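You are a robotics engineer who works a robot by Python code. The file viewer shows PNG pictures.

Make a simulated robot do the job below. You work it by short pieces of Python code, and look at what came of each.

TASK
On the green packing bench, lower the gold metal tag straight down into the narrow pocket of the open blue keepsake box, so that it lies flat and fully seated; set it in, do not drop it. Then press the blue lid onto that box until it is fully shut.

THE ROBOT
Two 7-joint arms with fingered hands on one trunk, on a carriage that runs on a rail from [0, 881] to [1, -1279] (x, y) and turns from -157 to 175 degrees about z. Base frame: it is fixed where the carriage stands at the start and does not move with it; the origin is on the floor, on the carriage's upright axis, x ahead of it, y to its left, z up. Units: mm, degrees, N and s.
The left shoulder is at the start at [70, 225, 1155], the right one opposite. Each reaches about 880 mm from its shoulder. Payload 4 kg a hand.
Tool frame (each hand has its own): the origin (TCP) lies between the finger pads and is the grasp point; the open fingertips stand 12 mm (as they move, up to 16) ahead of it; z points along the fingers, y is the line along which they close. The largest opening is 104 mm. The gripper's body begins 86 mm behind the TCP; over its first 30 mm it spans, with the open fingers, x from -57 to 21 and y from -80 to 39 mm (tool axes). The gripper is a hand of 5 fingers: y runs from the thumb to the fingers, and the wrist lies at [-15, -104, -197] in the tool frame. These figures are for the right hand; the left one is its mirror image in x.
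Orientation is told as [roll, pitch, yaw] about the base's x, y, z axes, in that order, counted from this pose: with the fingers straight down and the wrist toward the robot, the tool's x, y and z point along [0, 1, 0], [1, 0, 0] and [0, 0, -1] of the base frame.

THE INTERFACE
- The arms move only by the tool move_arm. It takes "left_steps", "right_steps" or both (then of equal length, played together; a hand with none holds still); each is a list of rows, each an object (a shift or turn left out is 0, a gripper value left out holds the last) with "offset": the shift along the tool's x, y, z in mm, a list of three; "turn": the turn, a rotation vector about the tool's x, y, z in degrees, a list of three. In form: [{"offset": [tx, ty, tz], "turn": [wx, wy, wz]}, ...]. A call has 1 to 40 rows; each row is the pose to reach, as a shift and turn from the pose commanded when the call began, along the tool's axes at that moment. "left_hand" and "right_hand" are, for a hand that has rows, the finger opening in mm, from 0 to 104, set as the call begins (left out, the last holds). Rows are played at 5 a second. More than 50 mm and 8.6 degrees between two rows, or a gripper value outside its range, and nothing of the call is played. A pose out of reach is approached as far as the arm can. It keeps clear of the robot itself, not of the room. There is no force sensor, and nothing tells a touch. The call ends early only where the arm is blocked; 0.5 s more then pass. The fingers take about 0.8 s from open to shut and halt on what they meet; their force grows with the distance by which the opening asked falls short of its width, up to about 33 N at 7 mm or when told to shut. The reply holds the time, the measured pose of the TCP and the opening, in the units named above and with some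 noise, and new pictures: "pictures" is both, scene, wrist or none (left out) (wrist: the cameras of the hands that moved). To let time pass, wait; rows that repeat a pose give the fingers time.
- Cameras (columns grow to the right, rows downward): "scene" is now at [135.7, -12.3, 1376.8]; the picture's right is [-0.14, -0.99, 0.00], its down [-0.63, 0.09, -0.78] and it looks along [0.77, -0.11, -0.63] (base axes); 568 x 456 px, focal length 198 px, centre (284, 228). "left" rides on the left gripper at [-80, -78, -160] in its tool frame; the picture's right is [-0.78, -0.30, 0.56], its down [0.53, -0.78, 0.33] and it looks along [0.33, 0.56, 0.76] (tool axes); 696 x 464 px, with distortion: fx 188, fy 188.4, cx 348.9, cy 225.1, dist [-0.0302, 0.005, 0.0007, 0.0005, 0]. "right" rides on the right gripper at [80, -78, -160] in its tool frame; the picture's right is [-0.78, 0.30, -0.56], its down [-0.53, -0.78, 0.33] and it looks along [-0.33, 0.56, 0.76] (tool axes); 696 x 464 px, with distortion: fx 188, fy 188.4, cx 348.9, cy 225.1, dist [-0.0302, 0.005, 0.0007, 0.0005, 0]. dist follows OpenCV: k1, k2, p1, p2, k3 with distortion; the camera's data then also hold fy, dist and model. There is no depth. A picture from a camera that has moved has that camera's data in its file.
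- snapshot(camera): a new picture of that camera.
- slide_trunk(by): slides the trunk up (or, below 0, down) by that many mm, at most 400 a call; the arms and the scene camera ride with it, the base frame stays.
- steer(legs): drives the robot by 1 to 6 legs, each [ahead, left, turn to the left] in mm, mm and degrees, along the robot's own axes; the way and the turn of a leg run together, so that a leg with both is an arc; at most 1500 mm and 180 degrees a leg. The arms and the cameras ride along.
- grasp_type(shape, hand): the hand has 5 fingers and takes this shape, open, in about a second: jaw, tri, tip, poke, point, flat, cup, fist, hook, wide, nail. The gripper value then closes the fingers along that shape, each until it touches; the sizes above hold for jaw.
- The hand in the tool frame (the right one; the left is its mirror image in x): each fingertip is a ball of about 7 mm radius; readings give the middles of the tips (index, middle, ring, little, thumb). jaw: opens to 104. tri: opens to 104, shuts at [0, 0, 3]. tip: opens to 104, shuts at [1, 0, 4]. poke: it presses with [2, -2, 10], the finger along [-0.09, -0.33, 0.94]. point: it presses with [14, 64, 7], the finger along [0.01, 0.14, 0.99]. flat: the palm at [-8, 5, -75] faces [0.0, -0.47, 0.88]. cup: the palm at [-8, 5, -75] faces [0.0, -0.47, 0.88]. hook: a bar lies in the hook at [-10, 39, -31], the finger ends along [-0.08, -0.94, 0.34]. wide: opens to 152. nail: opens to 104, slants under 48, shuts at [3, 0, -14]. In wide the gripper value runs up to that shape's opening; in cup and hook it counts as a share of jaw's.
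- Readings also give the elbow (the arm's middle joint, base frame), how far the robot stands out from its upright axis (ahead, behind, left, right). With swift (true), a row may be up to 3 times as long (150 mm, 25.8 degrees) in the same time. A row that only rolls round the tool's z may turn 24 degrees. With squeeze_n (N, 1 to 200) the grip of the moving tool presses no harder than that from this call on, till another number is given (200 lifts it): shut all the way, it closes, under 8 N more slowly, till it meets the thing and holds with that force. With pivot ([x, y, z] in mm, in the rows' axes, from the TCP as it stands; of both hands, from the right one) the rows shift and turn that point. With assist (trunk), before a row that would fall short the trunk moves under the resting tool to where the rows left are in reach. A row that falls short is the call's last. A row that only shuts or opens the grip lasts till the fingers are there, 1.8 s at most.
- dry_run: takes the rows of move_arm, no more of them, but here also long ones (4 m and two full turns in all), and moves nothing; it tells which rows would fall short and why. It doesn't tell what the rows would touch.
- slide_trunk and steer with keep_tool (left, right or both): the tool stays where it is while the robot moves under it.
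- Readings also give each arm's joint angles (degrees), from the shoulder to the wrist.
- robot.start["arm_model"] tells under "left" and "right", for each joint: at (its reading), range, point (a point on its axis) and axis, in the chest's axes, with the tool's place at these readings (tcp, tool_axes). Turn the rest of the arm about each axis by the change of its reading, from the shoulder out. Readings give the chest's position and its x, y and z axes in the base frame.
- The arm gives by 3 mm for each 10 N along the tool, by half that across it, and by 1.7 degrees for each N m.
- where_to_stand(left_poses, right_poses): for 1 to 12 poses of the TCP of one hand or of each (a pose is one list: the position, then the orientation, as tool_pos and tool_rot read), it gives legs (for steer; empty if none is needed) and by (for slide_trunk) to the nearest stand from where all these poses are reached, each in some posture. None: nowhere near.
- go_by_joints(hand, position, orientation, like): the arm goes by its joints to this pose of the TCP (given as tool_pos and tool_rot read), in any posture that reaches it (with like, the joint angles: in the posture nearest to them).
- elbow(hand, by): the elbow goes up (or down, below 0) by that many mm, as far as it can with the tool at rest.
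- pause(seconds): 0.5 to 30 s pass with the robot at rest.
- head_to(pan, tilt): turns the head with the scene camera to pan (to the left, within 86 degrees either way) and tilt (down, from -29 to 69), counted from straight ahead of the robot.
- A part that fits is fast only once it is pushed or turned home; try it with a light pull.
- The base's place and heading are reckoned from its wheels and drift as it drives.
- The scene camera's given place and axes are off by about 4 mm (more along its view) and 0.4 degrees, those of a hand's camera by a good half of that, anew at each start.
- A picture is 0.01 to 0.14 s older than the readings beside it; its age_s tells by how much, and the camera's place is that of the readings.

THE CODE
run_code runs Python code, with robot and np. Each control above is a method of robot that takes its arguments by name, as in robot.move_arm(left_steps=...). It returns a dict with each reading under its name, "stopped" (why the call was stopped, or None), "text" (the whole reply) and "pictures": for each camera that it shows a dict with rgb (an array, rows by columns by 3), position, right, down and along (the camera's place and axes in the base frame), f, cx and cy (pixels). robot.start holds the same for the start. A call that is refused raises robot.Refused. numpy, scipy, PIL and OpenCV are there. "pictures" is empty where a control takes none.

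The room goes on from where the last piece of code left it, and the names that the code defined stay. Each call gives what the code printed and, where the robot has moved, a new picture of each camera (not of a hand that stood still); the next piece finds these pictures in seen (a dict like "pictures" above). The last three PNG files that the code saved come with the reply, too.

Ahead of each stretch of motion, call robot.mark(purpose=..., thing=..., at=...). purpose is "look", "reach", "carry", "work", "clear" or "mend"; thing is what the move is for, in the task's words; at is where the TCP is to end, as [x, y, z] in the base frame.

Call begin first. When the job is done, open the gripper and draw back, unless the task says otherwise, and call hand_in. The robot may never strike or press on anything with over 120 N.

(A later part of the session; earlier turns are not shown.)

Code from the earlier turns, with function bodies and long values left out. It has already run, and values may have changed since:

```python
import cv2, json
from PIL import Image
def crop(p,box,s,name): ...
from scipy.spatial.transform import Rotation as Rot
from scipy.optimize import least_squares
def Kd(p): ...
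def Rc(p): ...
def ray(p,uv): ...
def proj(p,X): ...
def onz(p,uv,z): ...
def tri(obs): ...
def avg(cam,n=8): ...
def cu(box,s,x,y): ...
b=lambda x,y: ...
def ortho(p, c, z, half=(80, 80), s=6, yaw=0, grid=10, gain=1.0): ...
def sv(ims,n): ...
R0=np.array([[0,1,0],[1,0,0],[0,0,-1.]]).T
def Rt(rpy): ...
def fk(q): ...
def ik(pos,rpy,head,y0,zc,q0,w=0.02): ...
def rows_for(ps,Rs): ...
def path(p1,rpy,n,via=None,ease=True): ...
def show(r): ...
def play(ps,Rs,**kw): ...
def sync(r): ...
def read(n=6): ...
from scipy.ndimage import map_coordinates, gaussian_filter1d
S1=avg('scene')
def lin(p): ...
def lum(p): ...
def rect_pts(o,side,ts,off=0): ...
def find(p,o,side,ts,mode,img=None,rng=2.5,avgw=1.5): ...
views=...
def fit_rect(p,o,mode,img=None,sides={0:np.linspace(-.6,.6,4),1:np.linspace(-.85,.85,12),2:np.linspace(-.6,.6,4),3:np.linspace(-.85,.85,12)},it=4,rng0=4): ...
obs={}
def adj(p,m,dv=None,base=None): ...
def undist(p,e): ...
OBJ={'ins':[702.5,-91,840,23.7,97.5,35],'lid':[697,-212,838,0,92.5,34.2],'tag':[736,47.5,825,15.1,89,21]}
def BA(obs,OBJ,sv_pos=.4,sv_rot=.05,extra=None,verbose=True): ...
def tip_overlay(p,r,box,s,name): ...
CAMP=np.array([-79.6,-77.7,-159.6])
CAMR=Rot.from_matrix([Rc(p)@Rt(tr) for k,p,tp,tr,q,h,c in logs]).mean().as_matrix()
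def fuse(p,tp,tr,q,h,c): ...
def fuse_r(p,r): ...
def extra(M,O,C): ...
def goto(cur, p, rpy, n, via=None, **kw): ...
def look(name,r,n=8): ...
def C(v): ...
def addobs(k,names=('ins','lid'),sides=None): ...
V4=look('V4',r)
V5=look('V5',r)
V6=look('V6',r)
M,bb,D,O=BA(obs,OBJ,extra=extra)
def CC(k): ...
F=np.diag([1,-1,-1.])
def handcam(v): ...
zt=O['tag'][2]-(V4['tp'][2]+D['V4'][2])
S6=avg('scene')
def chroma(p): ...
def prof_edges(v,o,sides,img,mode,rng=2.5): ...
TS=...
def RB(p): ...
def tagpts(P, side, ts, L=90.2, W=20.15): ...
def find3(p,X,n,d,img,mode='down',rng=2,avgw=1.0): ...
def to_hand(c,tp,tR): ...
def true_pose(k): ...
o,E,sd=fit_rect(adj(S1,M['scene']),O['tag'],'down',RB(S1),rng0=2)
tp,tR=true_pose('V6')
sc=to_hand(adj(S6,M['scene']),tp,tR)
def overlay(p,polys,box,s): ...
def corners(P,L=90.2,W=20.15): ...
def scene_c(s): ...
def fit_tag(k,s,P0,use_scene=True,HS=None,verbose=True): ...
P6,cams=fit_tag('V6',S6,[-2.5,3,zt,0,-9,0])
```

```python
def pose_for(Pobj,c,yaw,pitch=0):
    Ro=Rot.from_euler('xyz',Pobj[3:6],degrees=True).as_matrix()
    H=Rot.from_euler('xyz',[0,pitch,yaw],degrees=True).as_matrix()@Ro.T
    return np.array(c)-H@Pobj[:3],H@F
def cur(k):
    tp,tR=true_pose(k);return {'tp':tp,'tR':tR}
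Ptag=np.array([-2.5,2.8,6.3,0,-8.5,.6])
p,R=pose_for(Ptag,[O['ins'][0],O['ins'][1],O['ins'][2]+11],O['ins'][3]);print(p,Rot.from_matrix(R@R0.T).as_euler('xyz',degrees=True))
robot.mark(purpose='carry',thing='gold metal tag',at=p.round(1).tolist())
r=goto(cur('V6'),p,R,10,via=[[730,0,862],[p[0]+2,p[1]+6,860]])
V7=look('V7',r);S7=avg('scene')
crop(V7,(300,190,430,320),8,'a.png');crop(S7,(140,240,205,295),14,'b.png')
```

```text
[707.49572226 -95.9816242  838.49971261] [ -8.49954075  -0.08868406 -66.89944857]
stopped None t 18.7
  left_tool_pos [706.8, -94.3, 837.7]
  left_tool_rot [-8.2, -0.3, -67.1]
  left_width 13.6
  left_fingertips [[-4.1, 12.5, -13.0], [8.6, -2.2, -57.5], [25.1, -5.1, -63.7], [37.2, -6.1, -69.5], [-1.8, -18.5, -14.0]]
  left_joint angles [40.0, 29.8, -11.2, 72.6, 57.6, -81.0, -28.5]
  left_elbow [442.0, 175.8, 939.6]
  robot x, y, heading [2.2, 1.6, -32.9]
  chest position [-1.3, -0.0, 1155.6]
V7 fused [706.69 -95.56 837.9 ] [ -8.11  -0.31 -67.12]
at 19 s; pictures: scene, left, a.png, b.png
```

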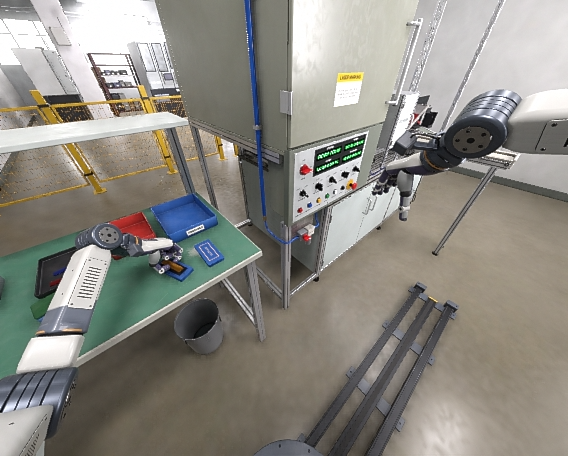

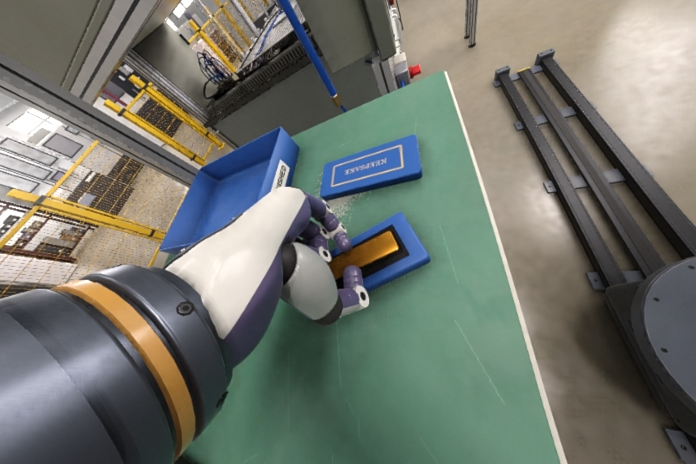

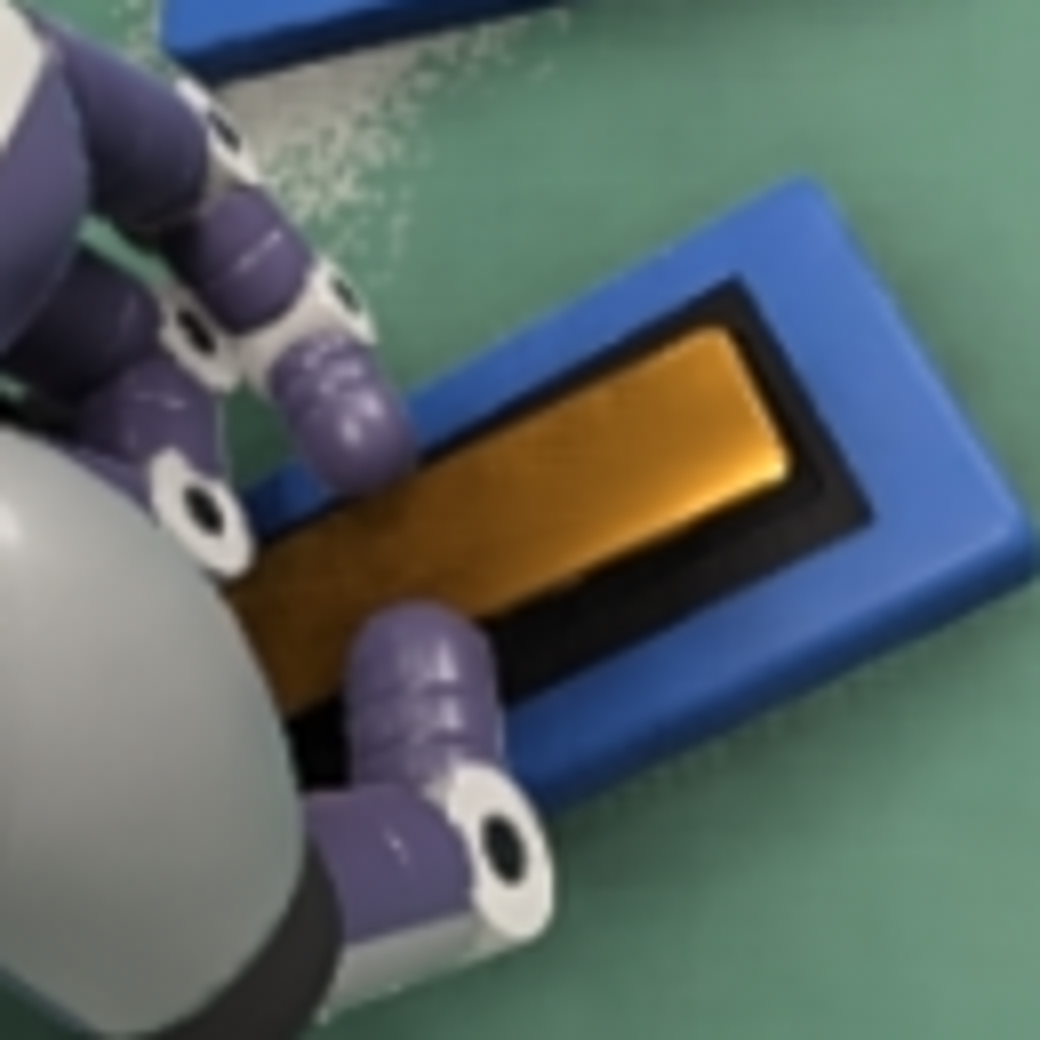

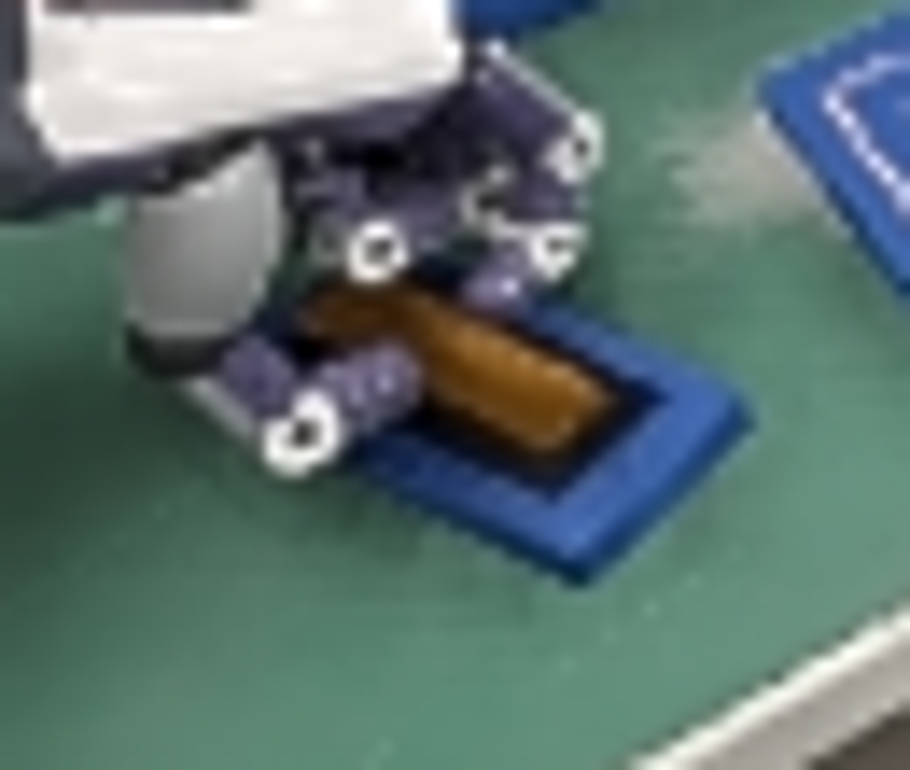

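```python
INS7={1:np.linspace(-.9,-.25,12),2:np.linspace(-.7,.7,8),3:np.linspace(-.9,-.15,12)}
addobs('V7',sides={'ins':INS7})
M,bb,D,O=BA(obs,OBJ,extra=extra)
P7h,_=fit_tag('V7',None,Ptag,False)
P7,cams=fit_tag('V7',S7,Ptag)
def rel(k,P):
    tp,tR=true_pose(k);H=tR@F;B=Rot.from_euler('z',O['ins'][3],degrees=True).as_matrix()
    c=B.T@(tp+H@P[:3]-O['ins'][:3]);e=Rot.from_matrix(B.T@H@Rot.from_euler('xyz',P[3:6],degrees=True).as_matrix()).as_euler('xyz',degrees=True)
    return np.r_[c,e].round(2)
print('rel hand only',rel('V7',P7h),'both',rel('V7',P7),'prior',rel('V7',Ptag))
sv([ortho(CC('V7'),O['ins'][:2],O['ins'][2],(68,32),8,O['ins'][3],grid=5,gain=2.2),ortho(CC('V7'),O['ins'][:2],O['ins'][2]+10,(68,32),8,O['ins'][3],grid=5),ortho(CC('V4'),O['ins'][:2],O['ins'][2],(68,32),8,O['ins'][3],grid=5,gain=2.2)],'a.png')
sv([overlay(cams[1][0],[(corners(P7),(255,255,0))],(156,254,192,284),20),overlay(cams[0][0],[(corners(P7),(255,255,0))],(315,220,405,295),8)],'b.png')
```

```text
V7 ins [704.01 -93.28 834.1   23.95  99.27  36.19] 0.06
V7 lid [ 699.35 -219.24  830.91    0.04   94.86   35.04] 0.07
cost 50.28531009144982 base [-0.64  0.52 -0.04]
left [ 1.18  1.25  4.38  0.01 -0.04 -0.07] [0.43 0.55 1.13 0.1  0.07 0.09]
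right [ 0.62 -0.08  0.98  0.12 -0.09  0.06] [1.24 1.11 1.5  0.13 0.13 0.1 ]
scene [-0.92  0.61 13.79 -0.04  0.02 -0.16] [2.45 2.39 2.62 0.18 0.18 0.15]
L0 [ 0.05  0.28 -0.23  0.03  0.01  0.  ]
R0 [ 0.02 -0.04  0.09 -0.01 -0.   -0.01]
S0 [-0.    0.11 -0.01  0.    0.02 -0.01]
V0 [-0.09 -0.34 -0.05 -0.01 -0.01 -0.01]
V1 [-0.13  0.07  0.09 -0.   -0.    0.  ]
V2 [-0.21  0.18  0.31 -0.03 -0.    0.01]
S1 [-0.03 -0.09 -0.03 -0.   -0.02  0.  ]
R1 [ 0.01  0.   -0.08  0.02 -0.    0.01]
V3 [ 0.03  0.1  -0.    0.    0.    0.01]
V4 [0.07 0.22 0.15 0.   0.02 0.01]
V5 [-0.15 -0.44  0.19 -0.03 -0.01 -0.01]
V6 [-0.03  0.11 -0.13  0.01 -0.   -0.01]
V7 [ 0.63 -0.25 -0.29  0.01  0.01 -0.01]
ins [704.53 -93.5  834.7   23.6   98.97  35.75] [0.63 0.63 1.16 0.16 0.24 0.14]
lid [ 699.6  -218.65  831.48    0.04   94.51   34.86] [0.72 0.86 1.23 0.19 0.24 0.17]
tag [738.16  46.65 819.93  15.35  90.44  21.44] [0.73 0.56 1.27 0.43 0.46 0.21]
V7 tag in hand [-2.56  3.3   7.13 -5.65 -9.35 -1.3 ] sd [0.18 0.35 0.72 1.76 2.42 1.06] cost 10.35
V7 tag in hand [ -2.92   2.97   6.54 -13.75 -19.34   3.08] sd [0.35 0.38 0.82 2.13 1.59 0.76] cost 23.64
rel hand only [ 0.2   0.14 10.32 -6.14 -1.27 -1.99] both [ -0.25  -0.18   9.78 -13.62 -11.25   2.3 ] prior [ 0.14 -0.36  9.49 -0.22 -0.41 -0.12]
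at 19 s; pictures: a.png, b.png
```

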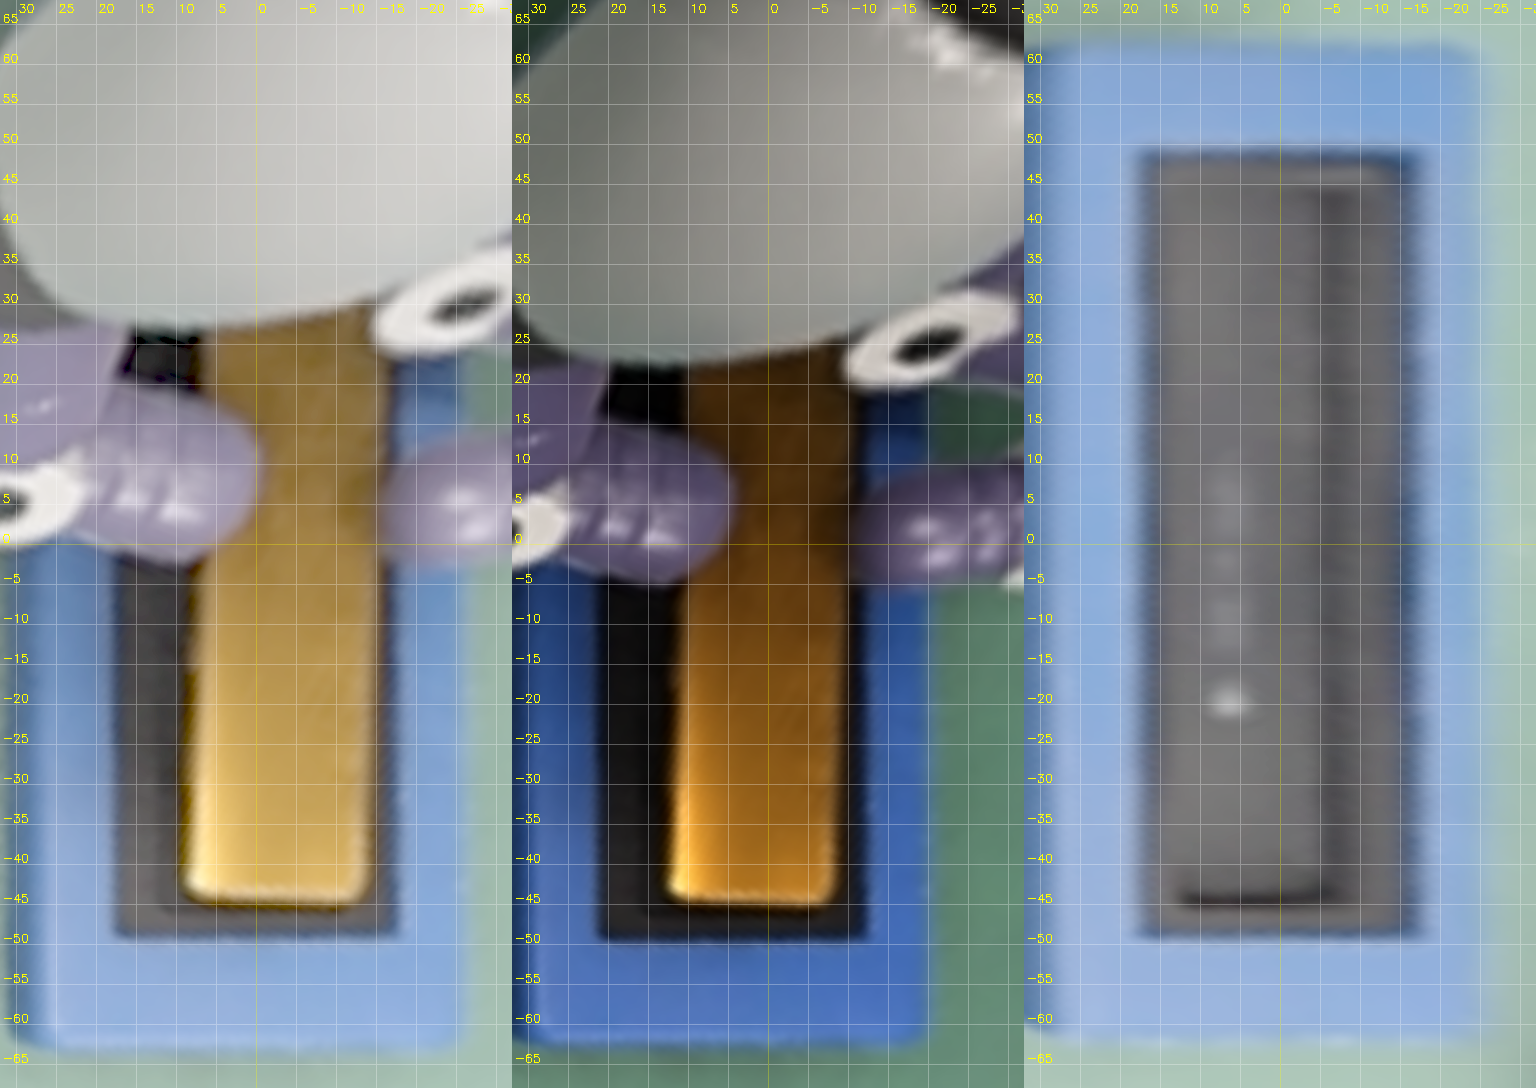

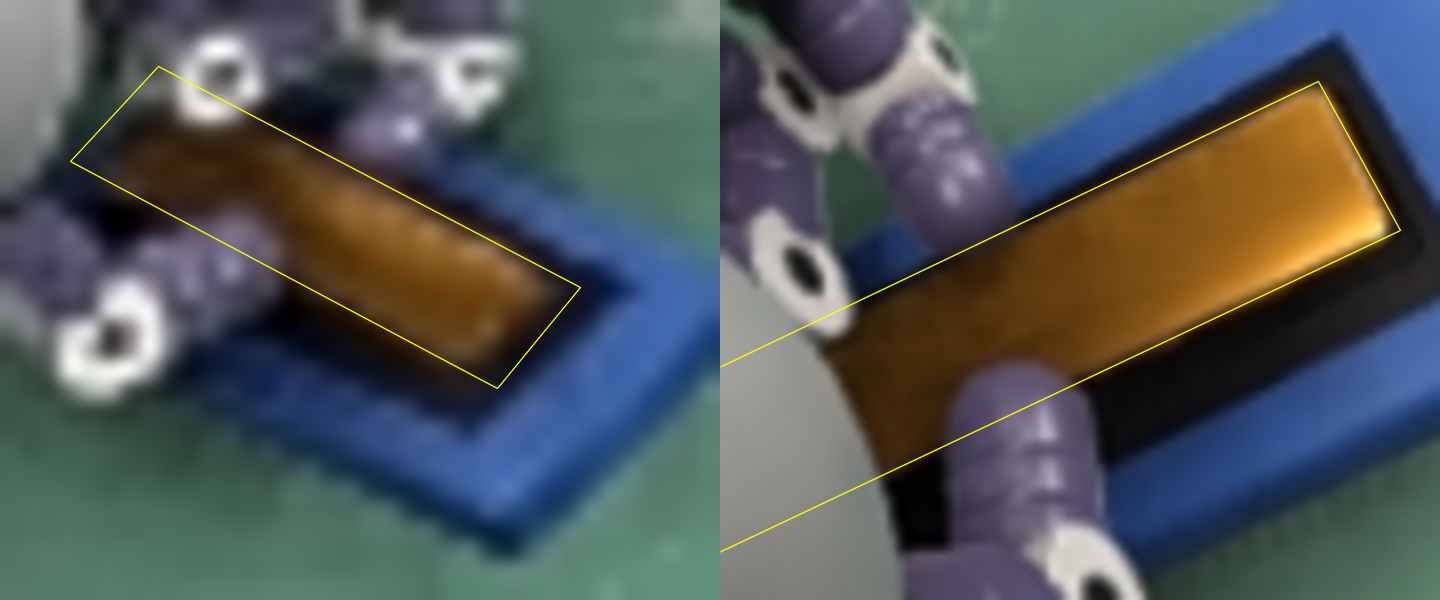

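```python
def fit_tag2(k,s,P0,use_scene=True,L=89.8,W=19.7,HS=None,prior_pitch=None,SS=None):
    v=views[k][0];h=handcam(v);P=np.array(P0,float)
    HS=HS or {1:np.r_[np.linspace(-.9,-.17,16),np.linspace(.38,.44,2)],3:np.r_[np.linspace(-.9,-.25,16)],2:np.linspace(-.6,.6,7)}
    cams=[(h,lum(v),HS,.12)]
    if use_scene:
        tp,tR=true_pose(k);cams.append((to_hand(scene_c(s),tp,tR),lum(s),SS or {1:np.linspace(-.85,-.3,6),3:np.linspace(-.85,-.2,6),2:np.linspace(-.4,.4,3)},.2))
    for it in range(4):
        E=[{sd:undist(c,find3(c,*tagpts(P,sd,ts,L,W),img,rng=1.5)) for sd,ts in T.items()} for c,img,T,sg in cams]
        def f(x):
            r=[]
            for j,((c,img,T,sg),e) in enumerate(zip(cams,E)):
                R=Rc(c)
                for sd,u in e.items():
                    X,n,d=tagpts(x,sd,[0],L+2*x[6+j],W+2*x[6+j]);l=np.cross(R@(X[0]-c['position']),R@d);l/=np.hypot(l[0],l[1]);r.append(u@l*190/sg/np.sqrt(len(u)/2))
            return np.r_[np.concatenate(r),(x[2]-6.6)/.7,x[3]/3,(x[0]+2.5)/1.0,x[6]/.3,x[7]/.8]
        q=least_squares(f,np.r_[P,0,0],loss='soft_l1');P=q.x[:6]
    print(k,'tag in hand',q.x.round(2),'sd',np.sqrt(np.diag(np.linalg.inv(q.jac.T@q.jac))).round(2),'cost',round(q.cost,2),'\n   rel',rel(k,P))
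    return P,cams
def scene_c(s):
    c=adj(s,M['scene']);o,E,sd=fit_rect(adj(S6,M['scene']),O['ins'],'up',rng0=2);c['position']=c['position']-np.r_[o[:2]-O['ins'][:2],0];return c
P7h,_=fit_tag2('V7',None,[-2.5,3.2,6.6,0,-8.5,-1.5],False)
P7,cams=fit_tag2('V7',S7,[-2.5,3.2,6.6,0,-8.5,-1.5])
sv([overlay(cams[1][0],[(corners(P7),(255,255,0))],(156,254,192,284),20),overlay(cams[0][0],[(corners(P7),(255,255,0))],(315,220,405,295),8)],'b.png')
# pocket edges in box frame from V7 and V4
for k in ['V7','V4','V6']:
    c=CC(k);im=ortho(c,O['ins'][:2],O['ins'][2],(55,22),10,O['ins'][3],grid=0).astype(float).mean(2)
    ys=22-(np.arange(im.shape[1])+.5)/10;xs=55-(np.arange(im.shape[0])+.5)/10
    pr=im[(xs<-25)&(xs>-42)].mean(0);print(k,'across',[(round(y),round(np.interp(-y,-ys,pr))) for y in np.arange(19,-20,-1)])
    pr=im[:,(ys<8)&(ys>0)].mean(1);print(k,'along',[(y,round(np.interp(-y,-xs,pr))) for y in list(np.arange(51,40,-1.).tolist())+list(np.arange(-41,-52,-1.).tolist())])
```

```text
V7 tag in hand [-2.56  3.49  6.64 -0.7  -8.02 -1.14  0.15  0.  ] sd [0.33 0.37 0.69 2.53 2.48 1.04 0.21 0.8 ] cost 3.51 
   rel [ 0.14  0.33  9.83 -1.17  0.06 -1.85]
V7 tag in hand [ -2.44   3.38   6.5   -1.43 -10.03  -0.35   0.17   0.24] sd [0.26 0.34 0.68 2.69 1.3  0.64 0.21 0.36] cost 4.32 
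   rel [ 0.24  0.22  9.68 -1.78 -1.94 -1.05]
V7 across [(19, 94), (18, 65), (17, 35), (16, 30), (15, 30), (14, 29), (13, 27), (12, 20), (11, 17), (10, 14), (9, 21), (8, 71), (7, 149), (6, 165), (5, 144), (4, 129), (3, 119), (2, 110), (1, 104), (0, 99), (-1, 96), (-2, 94), (-3, 93), (-4, 93), (-5, 93), (-6, 94), (-7, 94), (-8, 94), (-9, 94), (-10, 94), (-11, 95), (-12, 102), (-13, 94), (-14, 54), (-15, 27), (-16, 26), (-17, 36), (-18, 70), (-19, 102)]
V7 along [(51.0, 134), (50.0, 134), (49.0, 134), (48.0, 135), (47.0, 135), (46.0, 135), (45.0, 135), (44.0, 135), (43.0, 136), (42.0, 136), (41.0, 136), (-41.0, 149), (-42.0, 155), (-43.0, 148), (-44.0, 84), (-45.0, 19), (-46.0, 19), (-47.0, 33), (-48.0, 34), (-49.0, 48), (-50.0, 97), (-51.0, 112)]
V4 across [(19, 115), (18, 89), (17, 60), (16, 45), (15, 43), (14, 45), (13, 46), (12, 47), (11, 48), (10, 47), (9, 47), (8, 47), (7, 47), (6, 46), (5, 45), (4, 45), (3, 44), (2, 43), (1, 42), (0, 41), (-1, 41), (-2, 41), (-3, 40), (-4, 35), (-5, 28), (-6, 21), (-7, 19), (-8, 22), (-9, 26), (-10, 30), (-11, 34), (-12, 37), (-13, 38), (-14, 37), (-15, 36), (-16, 40), (-17, 57), (-18, 83), (-19, 107)]
V4 along [(51.0, 117), (50.0, 97), (49.0, 56), (48.0, 37), (47.0, 38), (46.0, 41), (45.0, 39), (44.0, 36), (43.0, 37), (42.0, 38), (41.0, 39), (-41.0, 35), (-42.0, 34), (-43.0, 28), (-44.0, 13), (-45.0, 10), (-46.0, 31), (-47.0, 43), (-48.0, 41), (-49.0, 59), (-50.0, 109), (-51.0, 128)]
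V6 across [(19, 121), (18, 96), (17, 66), (16, 48), (15, 43), (14, 45), (13, 48), (12, 49), (11, 50), (10, 50), (9, 50), (8, 49), (7, 49), (6, 49), (5, 48), (4, 48), (3, 47), (2, 46), (1, 45), (0, 44), (-1, 43), (-2, 43), (-3, 42), (-4, 41), (-5, 38), (-6, 32), (-7, 24), (-8, 19), (-9, 21), (-10, 26), (-11, 31), (-12, 35), (-13, 37), (-14, 37), (-15, 35), (-16, 40), (-17, 56), (-18, 82), (-19, 106)]
V6 along [(51.0, 116), (50.0, 95), (49.0, 60), (48.0, 40), (47.0, 39), (46.0, 44), (45.0, 43), (44.0, 41), (43.0, 40), (42.0, 41), (41.0, 42), (-41.0, 39), (-42.0, 37), (-43.0, 35), (-44.0, 27), (-45.0, 21), (-46.0, 31), (-47.0, 42), (-48.0, 42), (-49.0, 62), (-50.0, 112), (-51.0, 133)]
at 19 s; pictures: b.png
```

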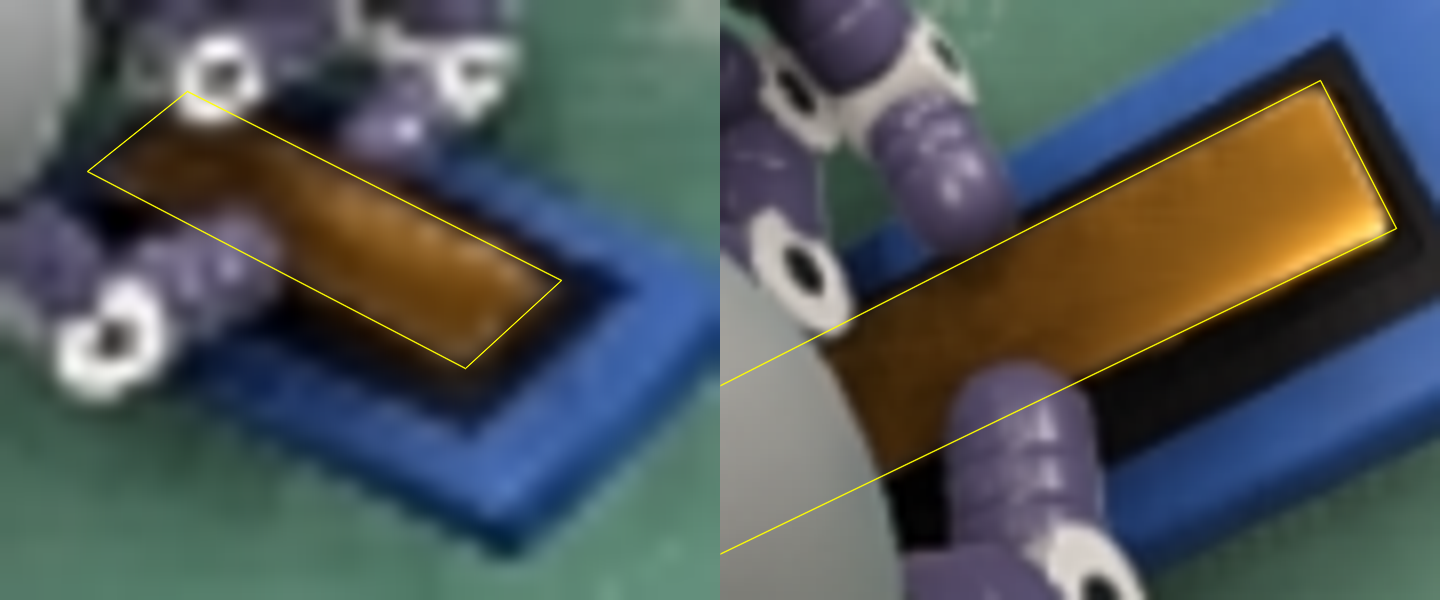

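```python
Ptag=np.array([-2.5,3.42,6.55,-.5,-9.3,-.65])
p,R=pose_for(Ptag,[O['ins'][0],O['ins'][1],O['ins'][2]+0.7],O['ins'][3]);print(p,Rot.from_matrix(R@R0.T).as_euler('xyz',degrees=True),cur('V7')['tp'])
robot.mark(purpose='carry',thing='gold metal tag',at=p.round(1).tolist())
r=goto(cur('V7'),p,R,5)
V8=look('V8',r);S8=avg('scene')
crop(V8,(300,190,430,320),8,'a.png')
addobs('V8',sides={'ins':INS7})
M,bb,D,O=BA(obs,OBJ,extra=extra,verbose=False);print(O,D['V8'].round(2))
P8h,_=fit_tag2('V8',None,Ptag,False)
P8,cams=fit_tag2('V8',S8,Ptag)
sv([ortho(CC('V8'),O['ins'][:2],O['ins'][2],(68,32),8,O['ins'][3],grid=5,gain=2.2),ortho(CC('V8'),O['ins'][:2],O['ins'][2],(68,32),8,O['ins'][3],grid=0,gain=1.3)],'b.png')
```

```text
[707.19026459 -95.97711738 828.50033299] [ -9.29381411   0.60500895 -65.75972291] [707.36599357 -95.76818297 837.619713  ]
stopped None t 20.1
  left_tool_pos [708.2, -95.9, 828.9]
  left_tool_rot [-9.5, 0.8, -65.5]
  left_width 13.6
  left_fingertips [[-4.1, 12.5, -13.0], [8.6, -2.2, -57.5], [25.1, -5.1, -63.7], [37.2, -6.1, -69.5], [-1.8, -18.5, -14.0]]
  left_joint angles [40.2, 29.3, -11.4, 70.9, 57.1, -80.8, -27.4]
  left_elbow [442.0, 179.2, 939.3]
  robot x, y, heading [2.2, 1.6, -32.9]
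  chest position [-1.2, -0.1, 1155.5]
V8 fused [707.55 -96.03 828.93] [ -9.44   0.74 -65.6 ]
V8 ins [704.2  -92.91 834.7   23.56  98.97  35.94] 0.06
V8 lid [ 699.17 -218.1   831.48   -0.2    94.41   34.87] 0.06
{'ins': array([704.27415067, -93.26886716, 835.0359311 ,  23.55840692,  98.84881097,  35.76064512]), 'lid': array([ 699.29069564, -218.33126942,  831.79756284,   -0.03250216,   94.40917462,   34.83427759]), 'tag': array([737.90490241,  46.73406285, 820.3644623 ,  15.32737952,  90.31481026,  21.4024431 ])} [ 0.2  -0.34  0.01 -0.01  0.01  0.01]
V8 tag in hand [-2.57  3.27  6.63 -0.71 -9.34 -1.1   0.13  0.  ] sd [0.3  0.36 0.69 2.54 2.52 1.05 0.21 0.8 ] cost 2.99 
   rel [ 0.47 -1.1   0.93 -0.16  0.12 -0.23]
V8 tag in hand [-2.63  3.3   6.69 -0.69 -8.71 -1.35  0.11  0.11] sd [0.25 0.33 0.67 2.4  1.26 0.59 0.19 0.37] cost 3.86 
   rel [ 0.43 -1.06  0.99 -0.19  0.75 -0.47]
at 20 s; pictures: scene, left, a.png, b.png
```

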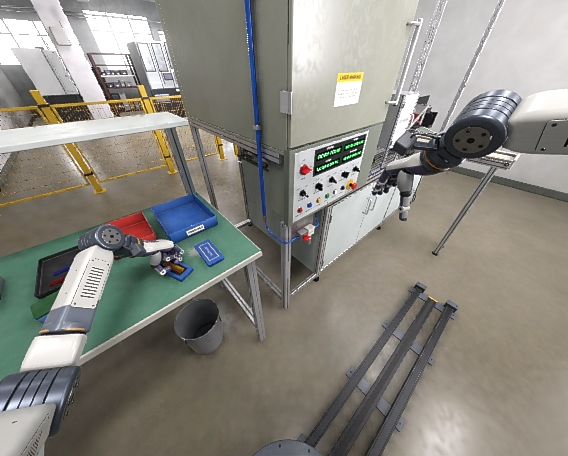

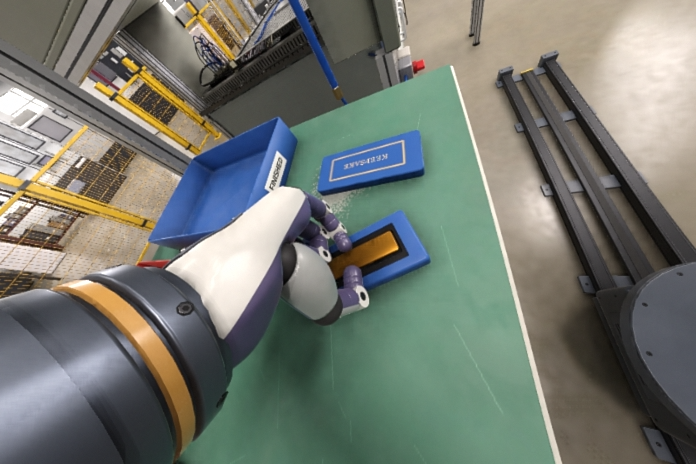

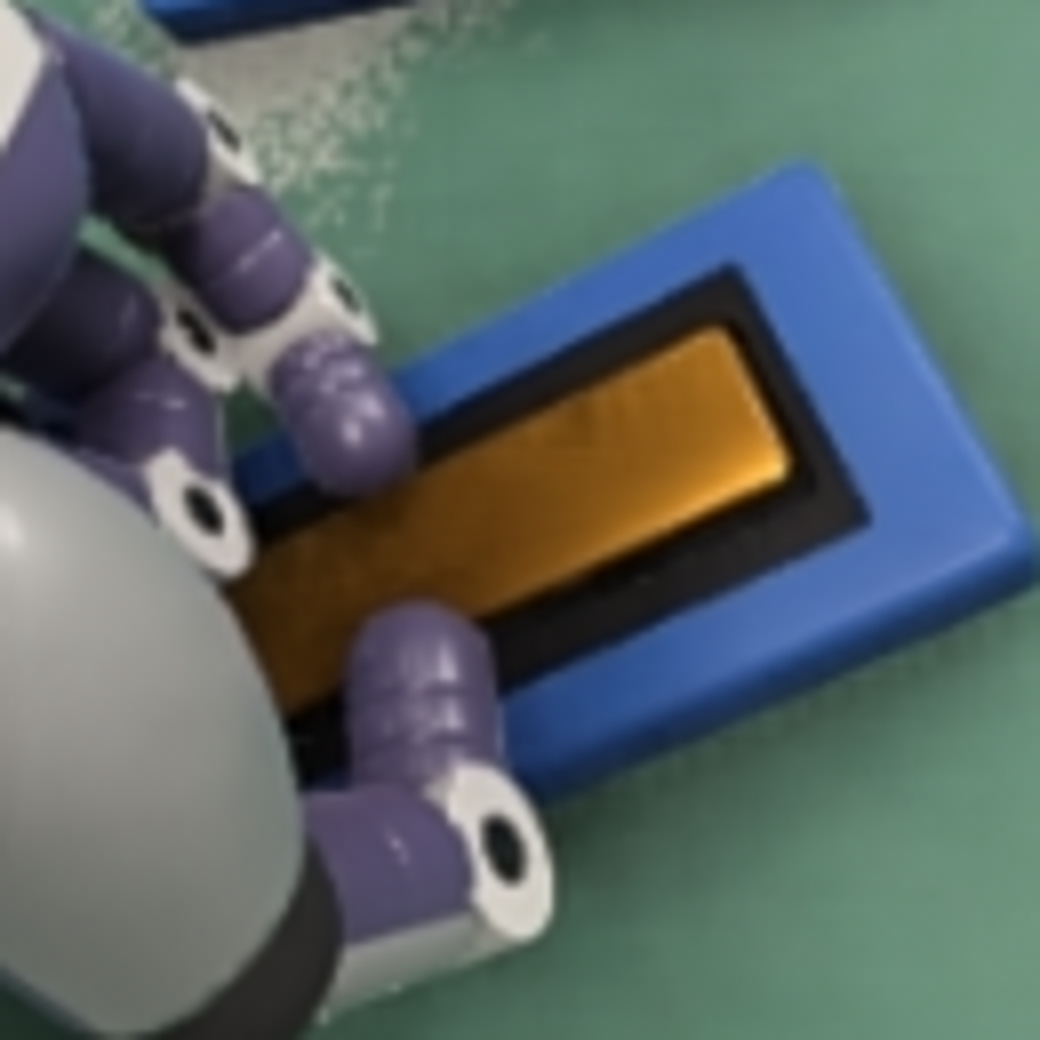

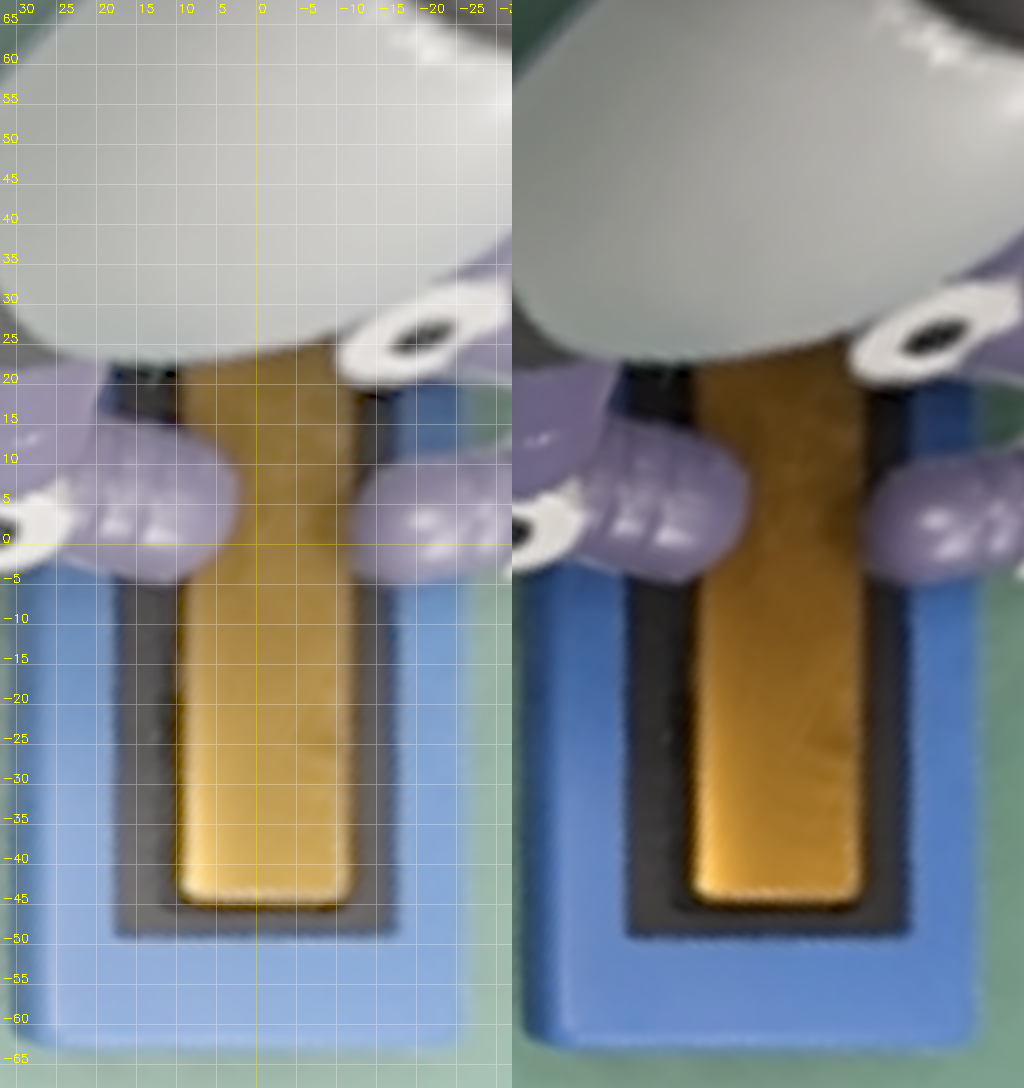

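```python
c8=cur('V8');B=Rot.from_euler('z',O['ins'][3],degrees=True).as_matrix()
p=c8['tp']+B@np.array([-.4,1.0,-4.0]);R=c8['tR']
robot.mark(purpose='carry',thing='gold metal tag',at=p.round(1).tolist())
r=goto(c8,p,R,4,via=[c8['tp']+B@np.array([-.4,1.0,-.5])]);print('target',p)
V9=look('V9',r);S9=avg('scene')
crop(V9,(300,190,430,320),8,'a.png')
addobs('V9',sides={'ins':INS7})
M,bb,D,O=BA(obs,OBJ,extra=extra,verbose=False);print(O,D['V9'].round(2))
P9h,_=fit_tag2('V9',None,Ptag,False)
P9,cams=fit_tag2('V9',S9,Ptag)
sv([ortho(CC('V9'),O['ins'][:2],O['ins'][2],(68,32),8,O['ins'][3],grid=5,gain=2.2),ortho(CC('V9'),O['ins'][:2],O['ins'][2],(68,32),8,O['ins'][3],grid=0,gain=1.3)],'b.png')
```

```text
stopped None t 20.9
  left_tool_pos [708.6, -95.9, 828.9]
  left_tool_rot [-9.4, 0.6, -65.6]
  left_width 14.1
  left_fingertips [[-4.1, 12.5, -13.0], [8.6, -2.2, -57.5], [25.1, -5.1, -63.7], [37.2, -6.1, -69.5], [-1.9, -19.1, -14.7]]
  left_joint angles [39.9, 29.3, -11.3, 71.0, 57.1, -80.5, -27.5]
  left_elbow [440.8, 176.4, 936.0]
  robot x, y, heading [2.2, 1.6, -32.9]
  chest position [-1.0, 0.2, 1154.8]
target [707.01094581 -95.62304832 824.95762288]
V9 fused [707.78 -95.73 827.64] [ -9.34   0.59 -65.62]
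V9 ins [704.88 -93.05 835.04  23.72  98.84  35.82] 0.05
V9 lid [ 699.93 -217.99  831.8    -0.02   93.98   34.79] 0.07
{'ins': array([704.3975014 , -93.21885699, 834.93362306,  23.59898401,  98.84718372,  35.77712539]), 'lid': array([ 699.50783921, -218.28867725,  831.6548641 ,    0.00429645,   94.38276595,   34.82490555]), 'tag': array([737.94469308,  46.79923004, 820.27027372,  15.36065639,  90.33511326,  21.40371649])} [-0.47 -0.02  0.17 -0.02 -0.02 -0.01]
V9 tag in hand [-2.58  3.37  6.64 -0.72 -8.32 -1.51  0.15  0.  ] sd [0.33 0.36 0.69 2.55 2.49 1.04 0.21 0.8 ] cost 2.73 
   rel [ 0.08 -0.25 -0.12 -0.38  1.05 -0.72]
V9 tag in hand [-2.69  3.47  6.73 -0.86 -7.5  -1.75  0.11  0.26] sd [0.25 0.33 0.68 2.42 1.26 0.58 0.19 0.39] cost 4.19 
   rel [-0.02 -0.14 -0.01 -0.56  1.87 -0.95]
at 21 s; pictures: scene, a.png, b.png
```

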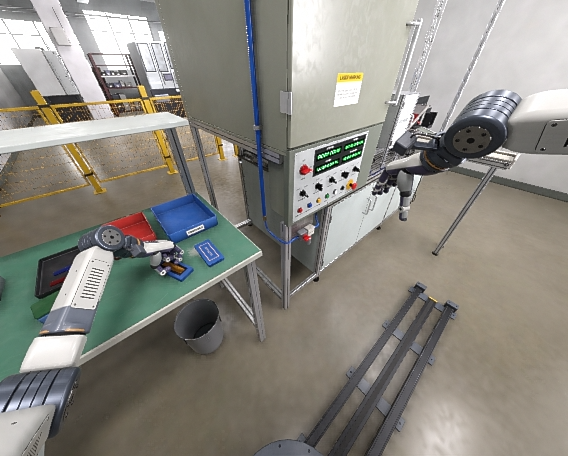

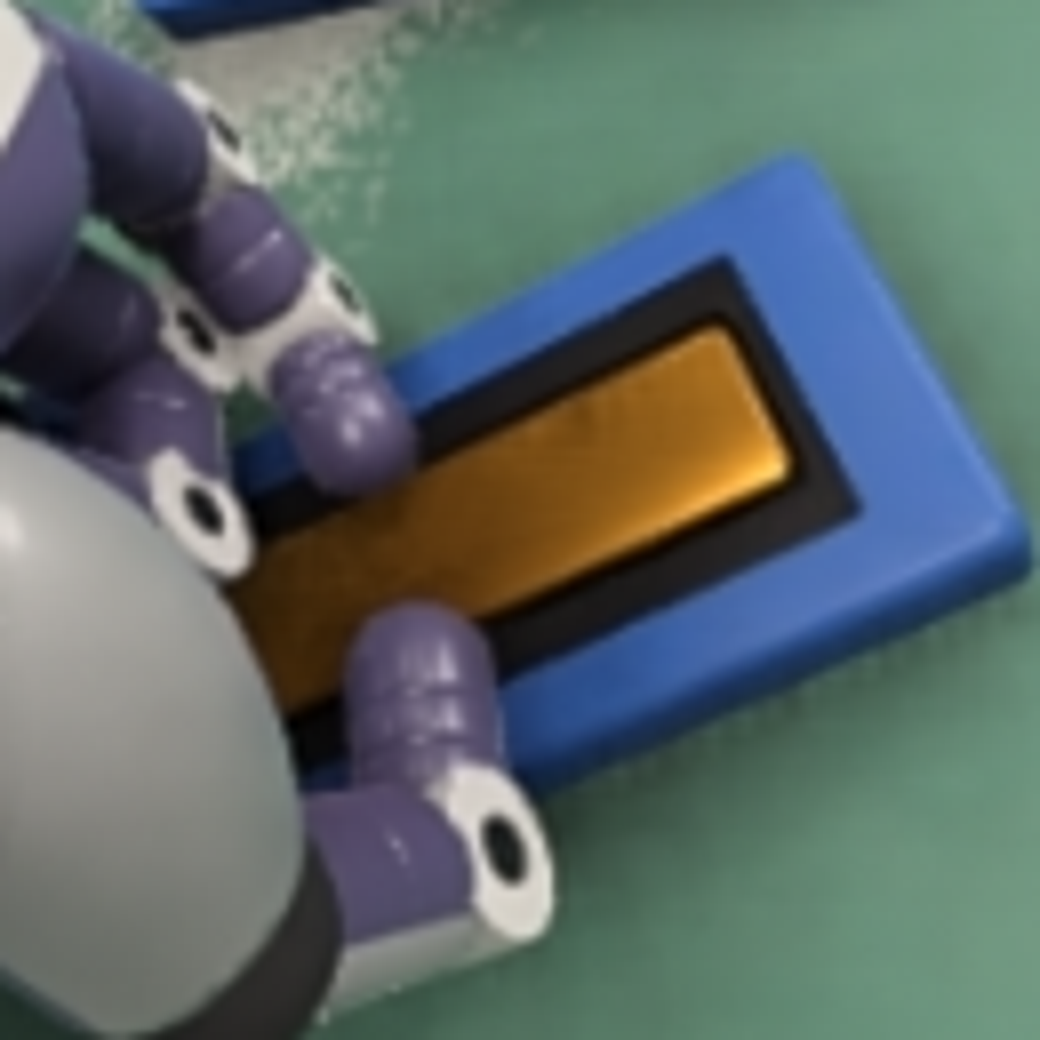

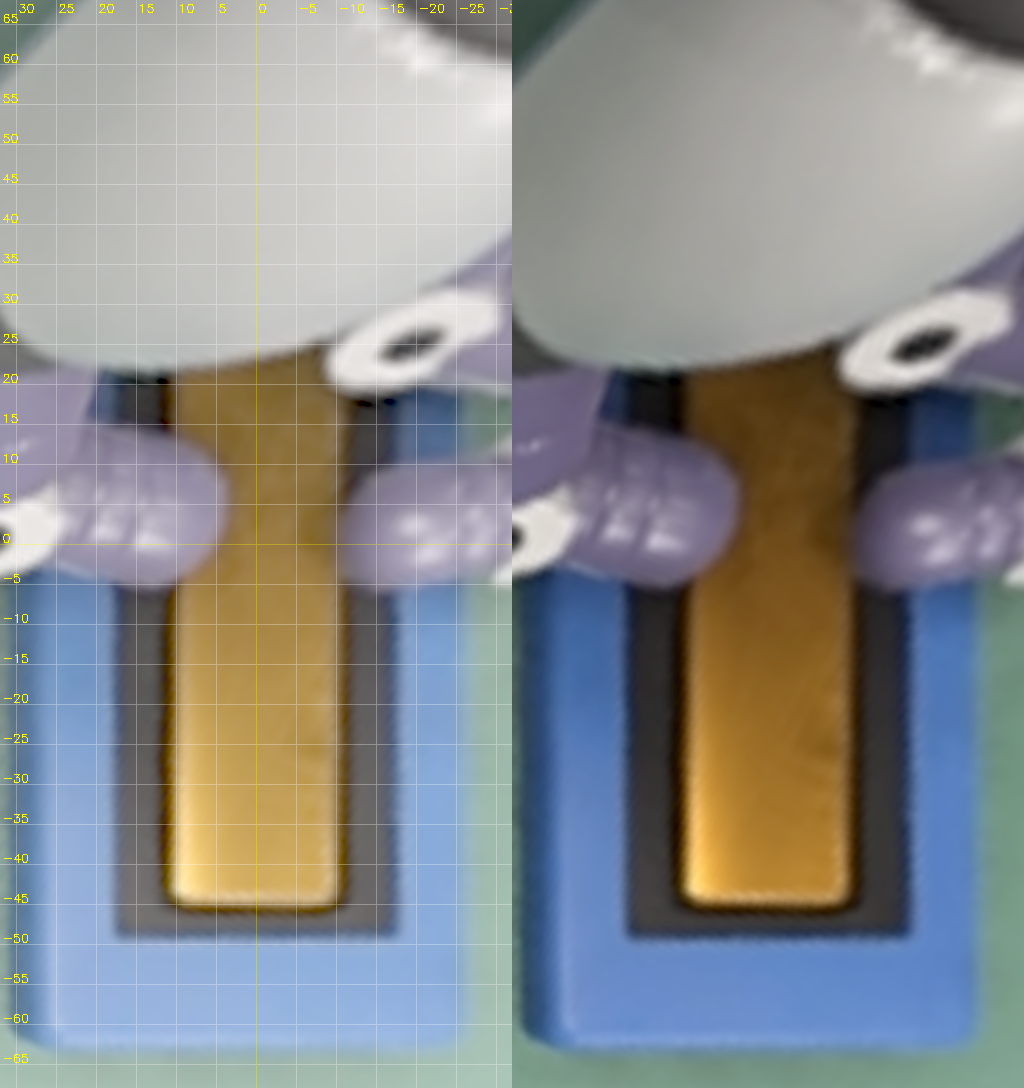

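```python
robot.mark(purpose='clear',thing='gold metal tag',at=[707.5,-95.7,828])
up=cur('V9')['tR'].T@np.array([0,0,1.])
r=robot.move_arm(left_steps=[{'offset':(up*d).tolist()} for d in (1.8,2.2,2.2,2.2)],left_hand=22);show(r)
V10=look('V10',r);S10=avg('scene')
crop(V10,(300,190,430,320),8,'a.png')
addobs('V10',sides={'ins':INS7})
M,bb,D,O=BA(obs,OBJ,extra=extra,verbose=False);print(O,D['V10'].round(2))
sv([ortho(CC('V10'),O['ins'][:2],O['ins'][2],(68,32),8,O['ins'][3],grid=5,gain=2.2),ortho(CC('V10'),O['ins'][:2],O['ins'][2],(68,32),8,O['ins'][3],grid=0,gain=1.3)],'b.png')
```

```text
stopped None t 22.0
  left_tool_pos [708.1, -95.6, 828.6]
  left_tool_rot [-9.4, 0.7, -65.7]
  left_width 23.3
  left_fingertips [[-4.1, 16.3, -14.8], [8.6, -2.2, -57.5], [25.1, -5.1, -63.7], [37.2, -6.1, -69.5], [-2.6, -22.7, -15.1]]
  left_joint angles [39.8, 29.3, -11.3, 71.2, 57.1, -80.7, -27.4]
  left_elbow [442.6, 178.6, 939.6]
  robot x, y, heading [2.2, 1.6, -32.9]
  chest position [-0.7, 0.1, 1154.7]
V10 fused [707.05 -95.57 827.37] [ -9.39   0.71 -65.7 ]
V10 ins [704.55 -93.12 834.93  23.63  98.84  35.83] 0.06
V10 lid [ 699.59 -218.12  831.65   -0.06   94.02   34.74] 0.05
{'ins': array([704.4349573 , -93.21149004, 834.87662258,  23.60626161,  98.84754322,  35.79113762]), 'lid': array([ 699.57300083, -218.30816541,  831.56540274,    0.00626067,   94.36838382,   34.81743929]), 'tag': array([737.96168325,  46.81336959, 820.22101482,  15.36779255,  90.34869934,  21.40465529])} [-0.13 -0.    0.12 -0.01 -0.   -0.  ]
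at 22 s; pictures: scene, left, a.png, b.png
```

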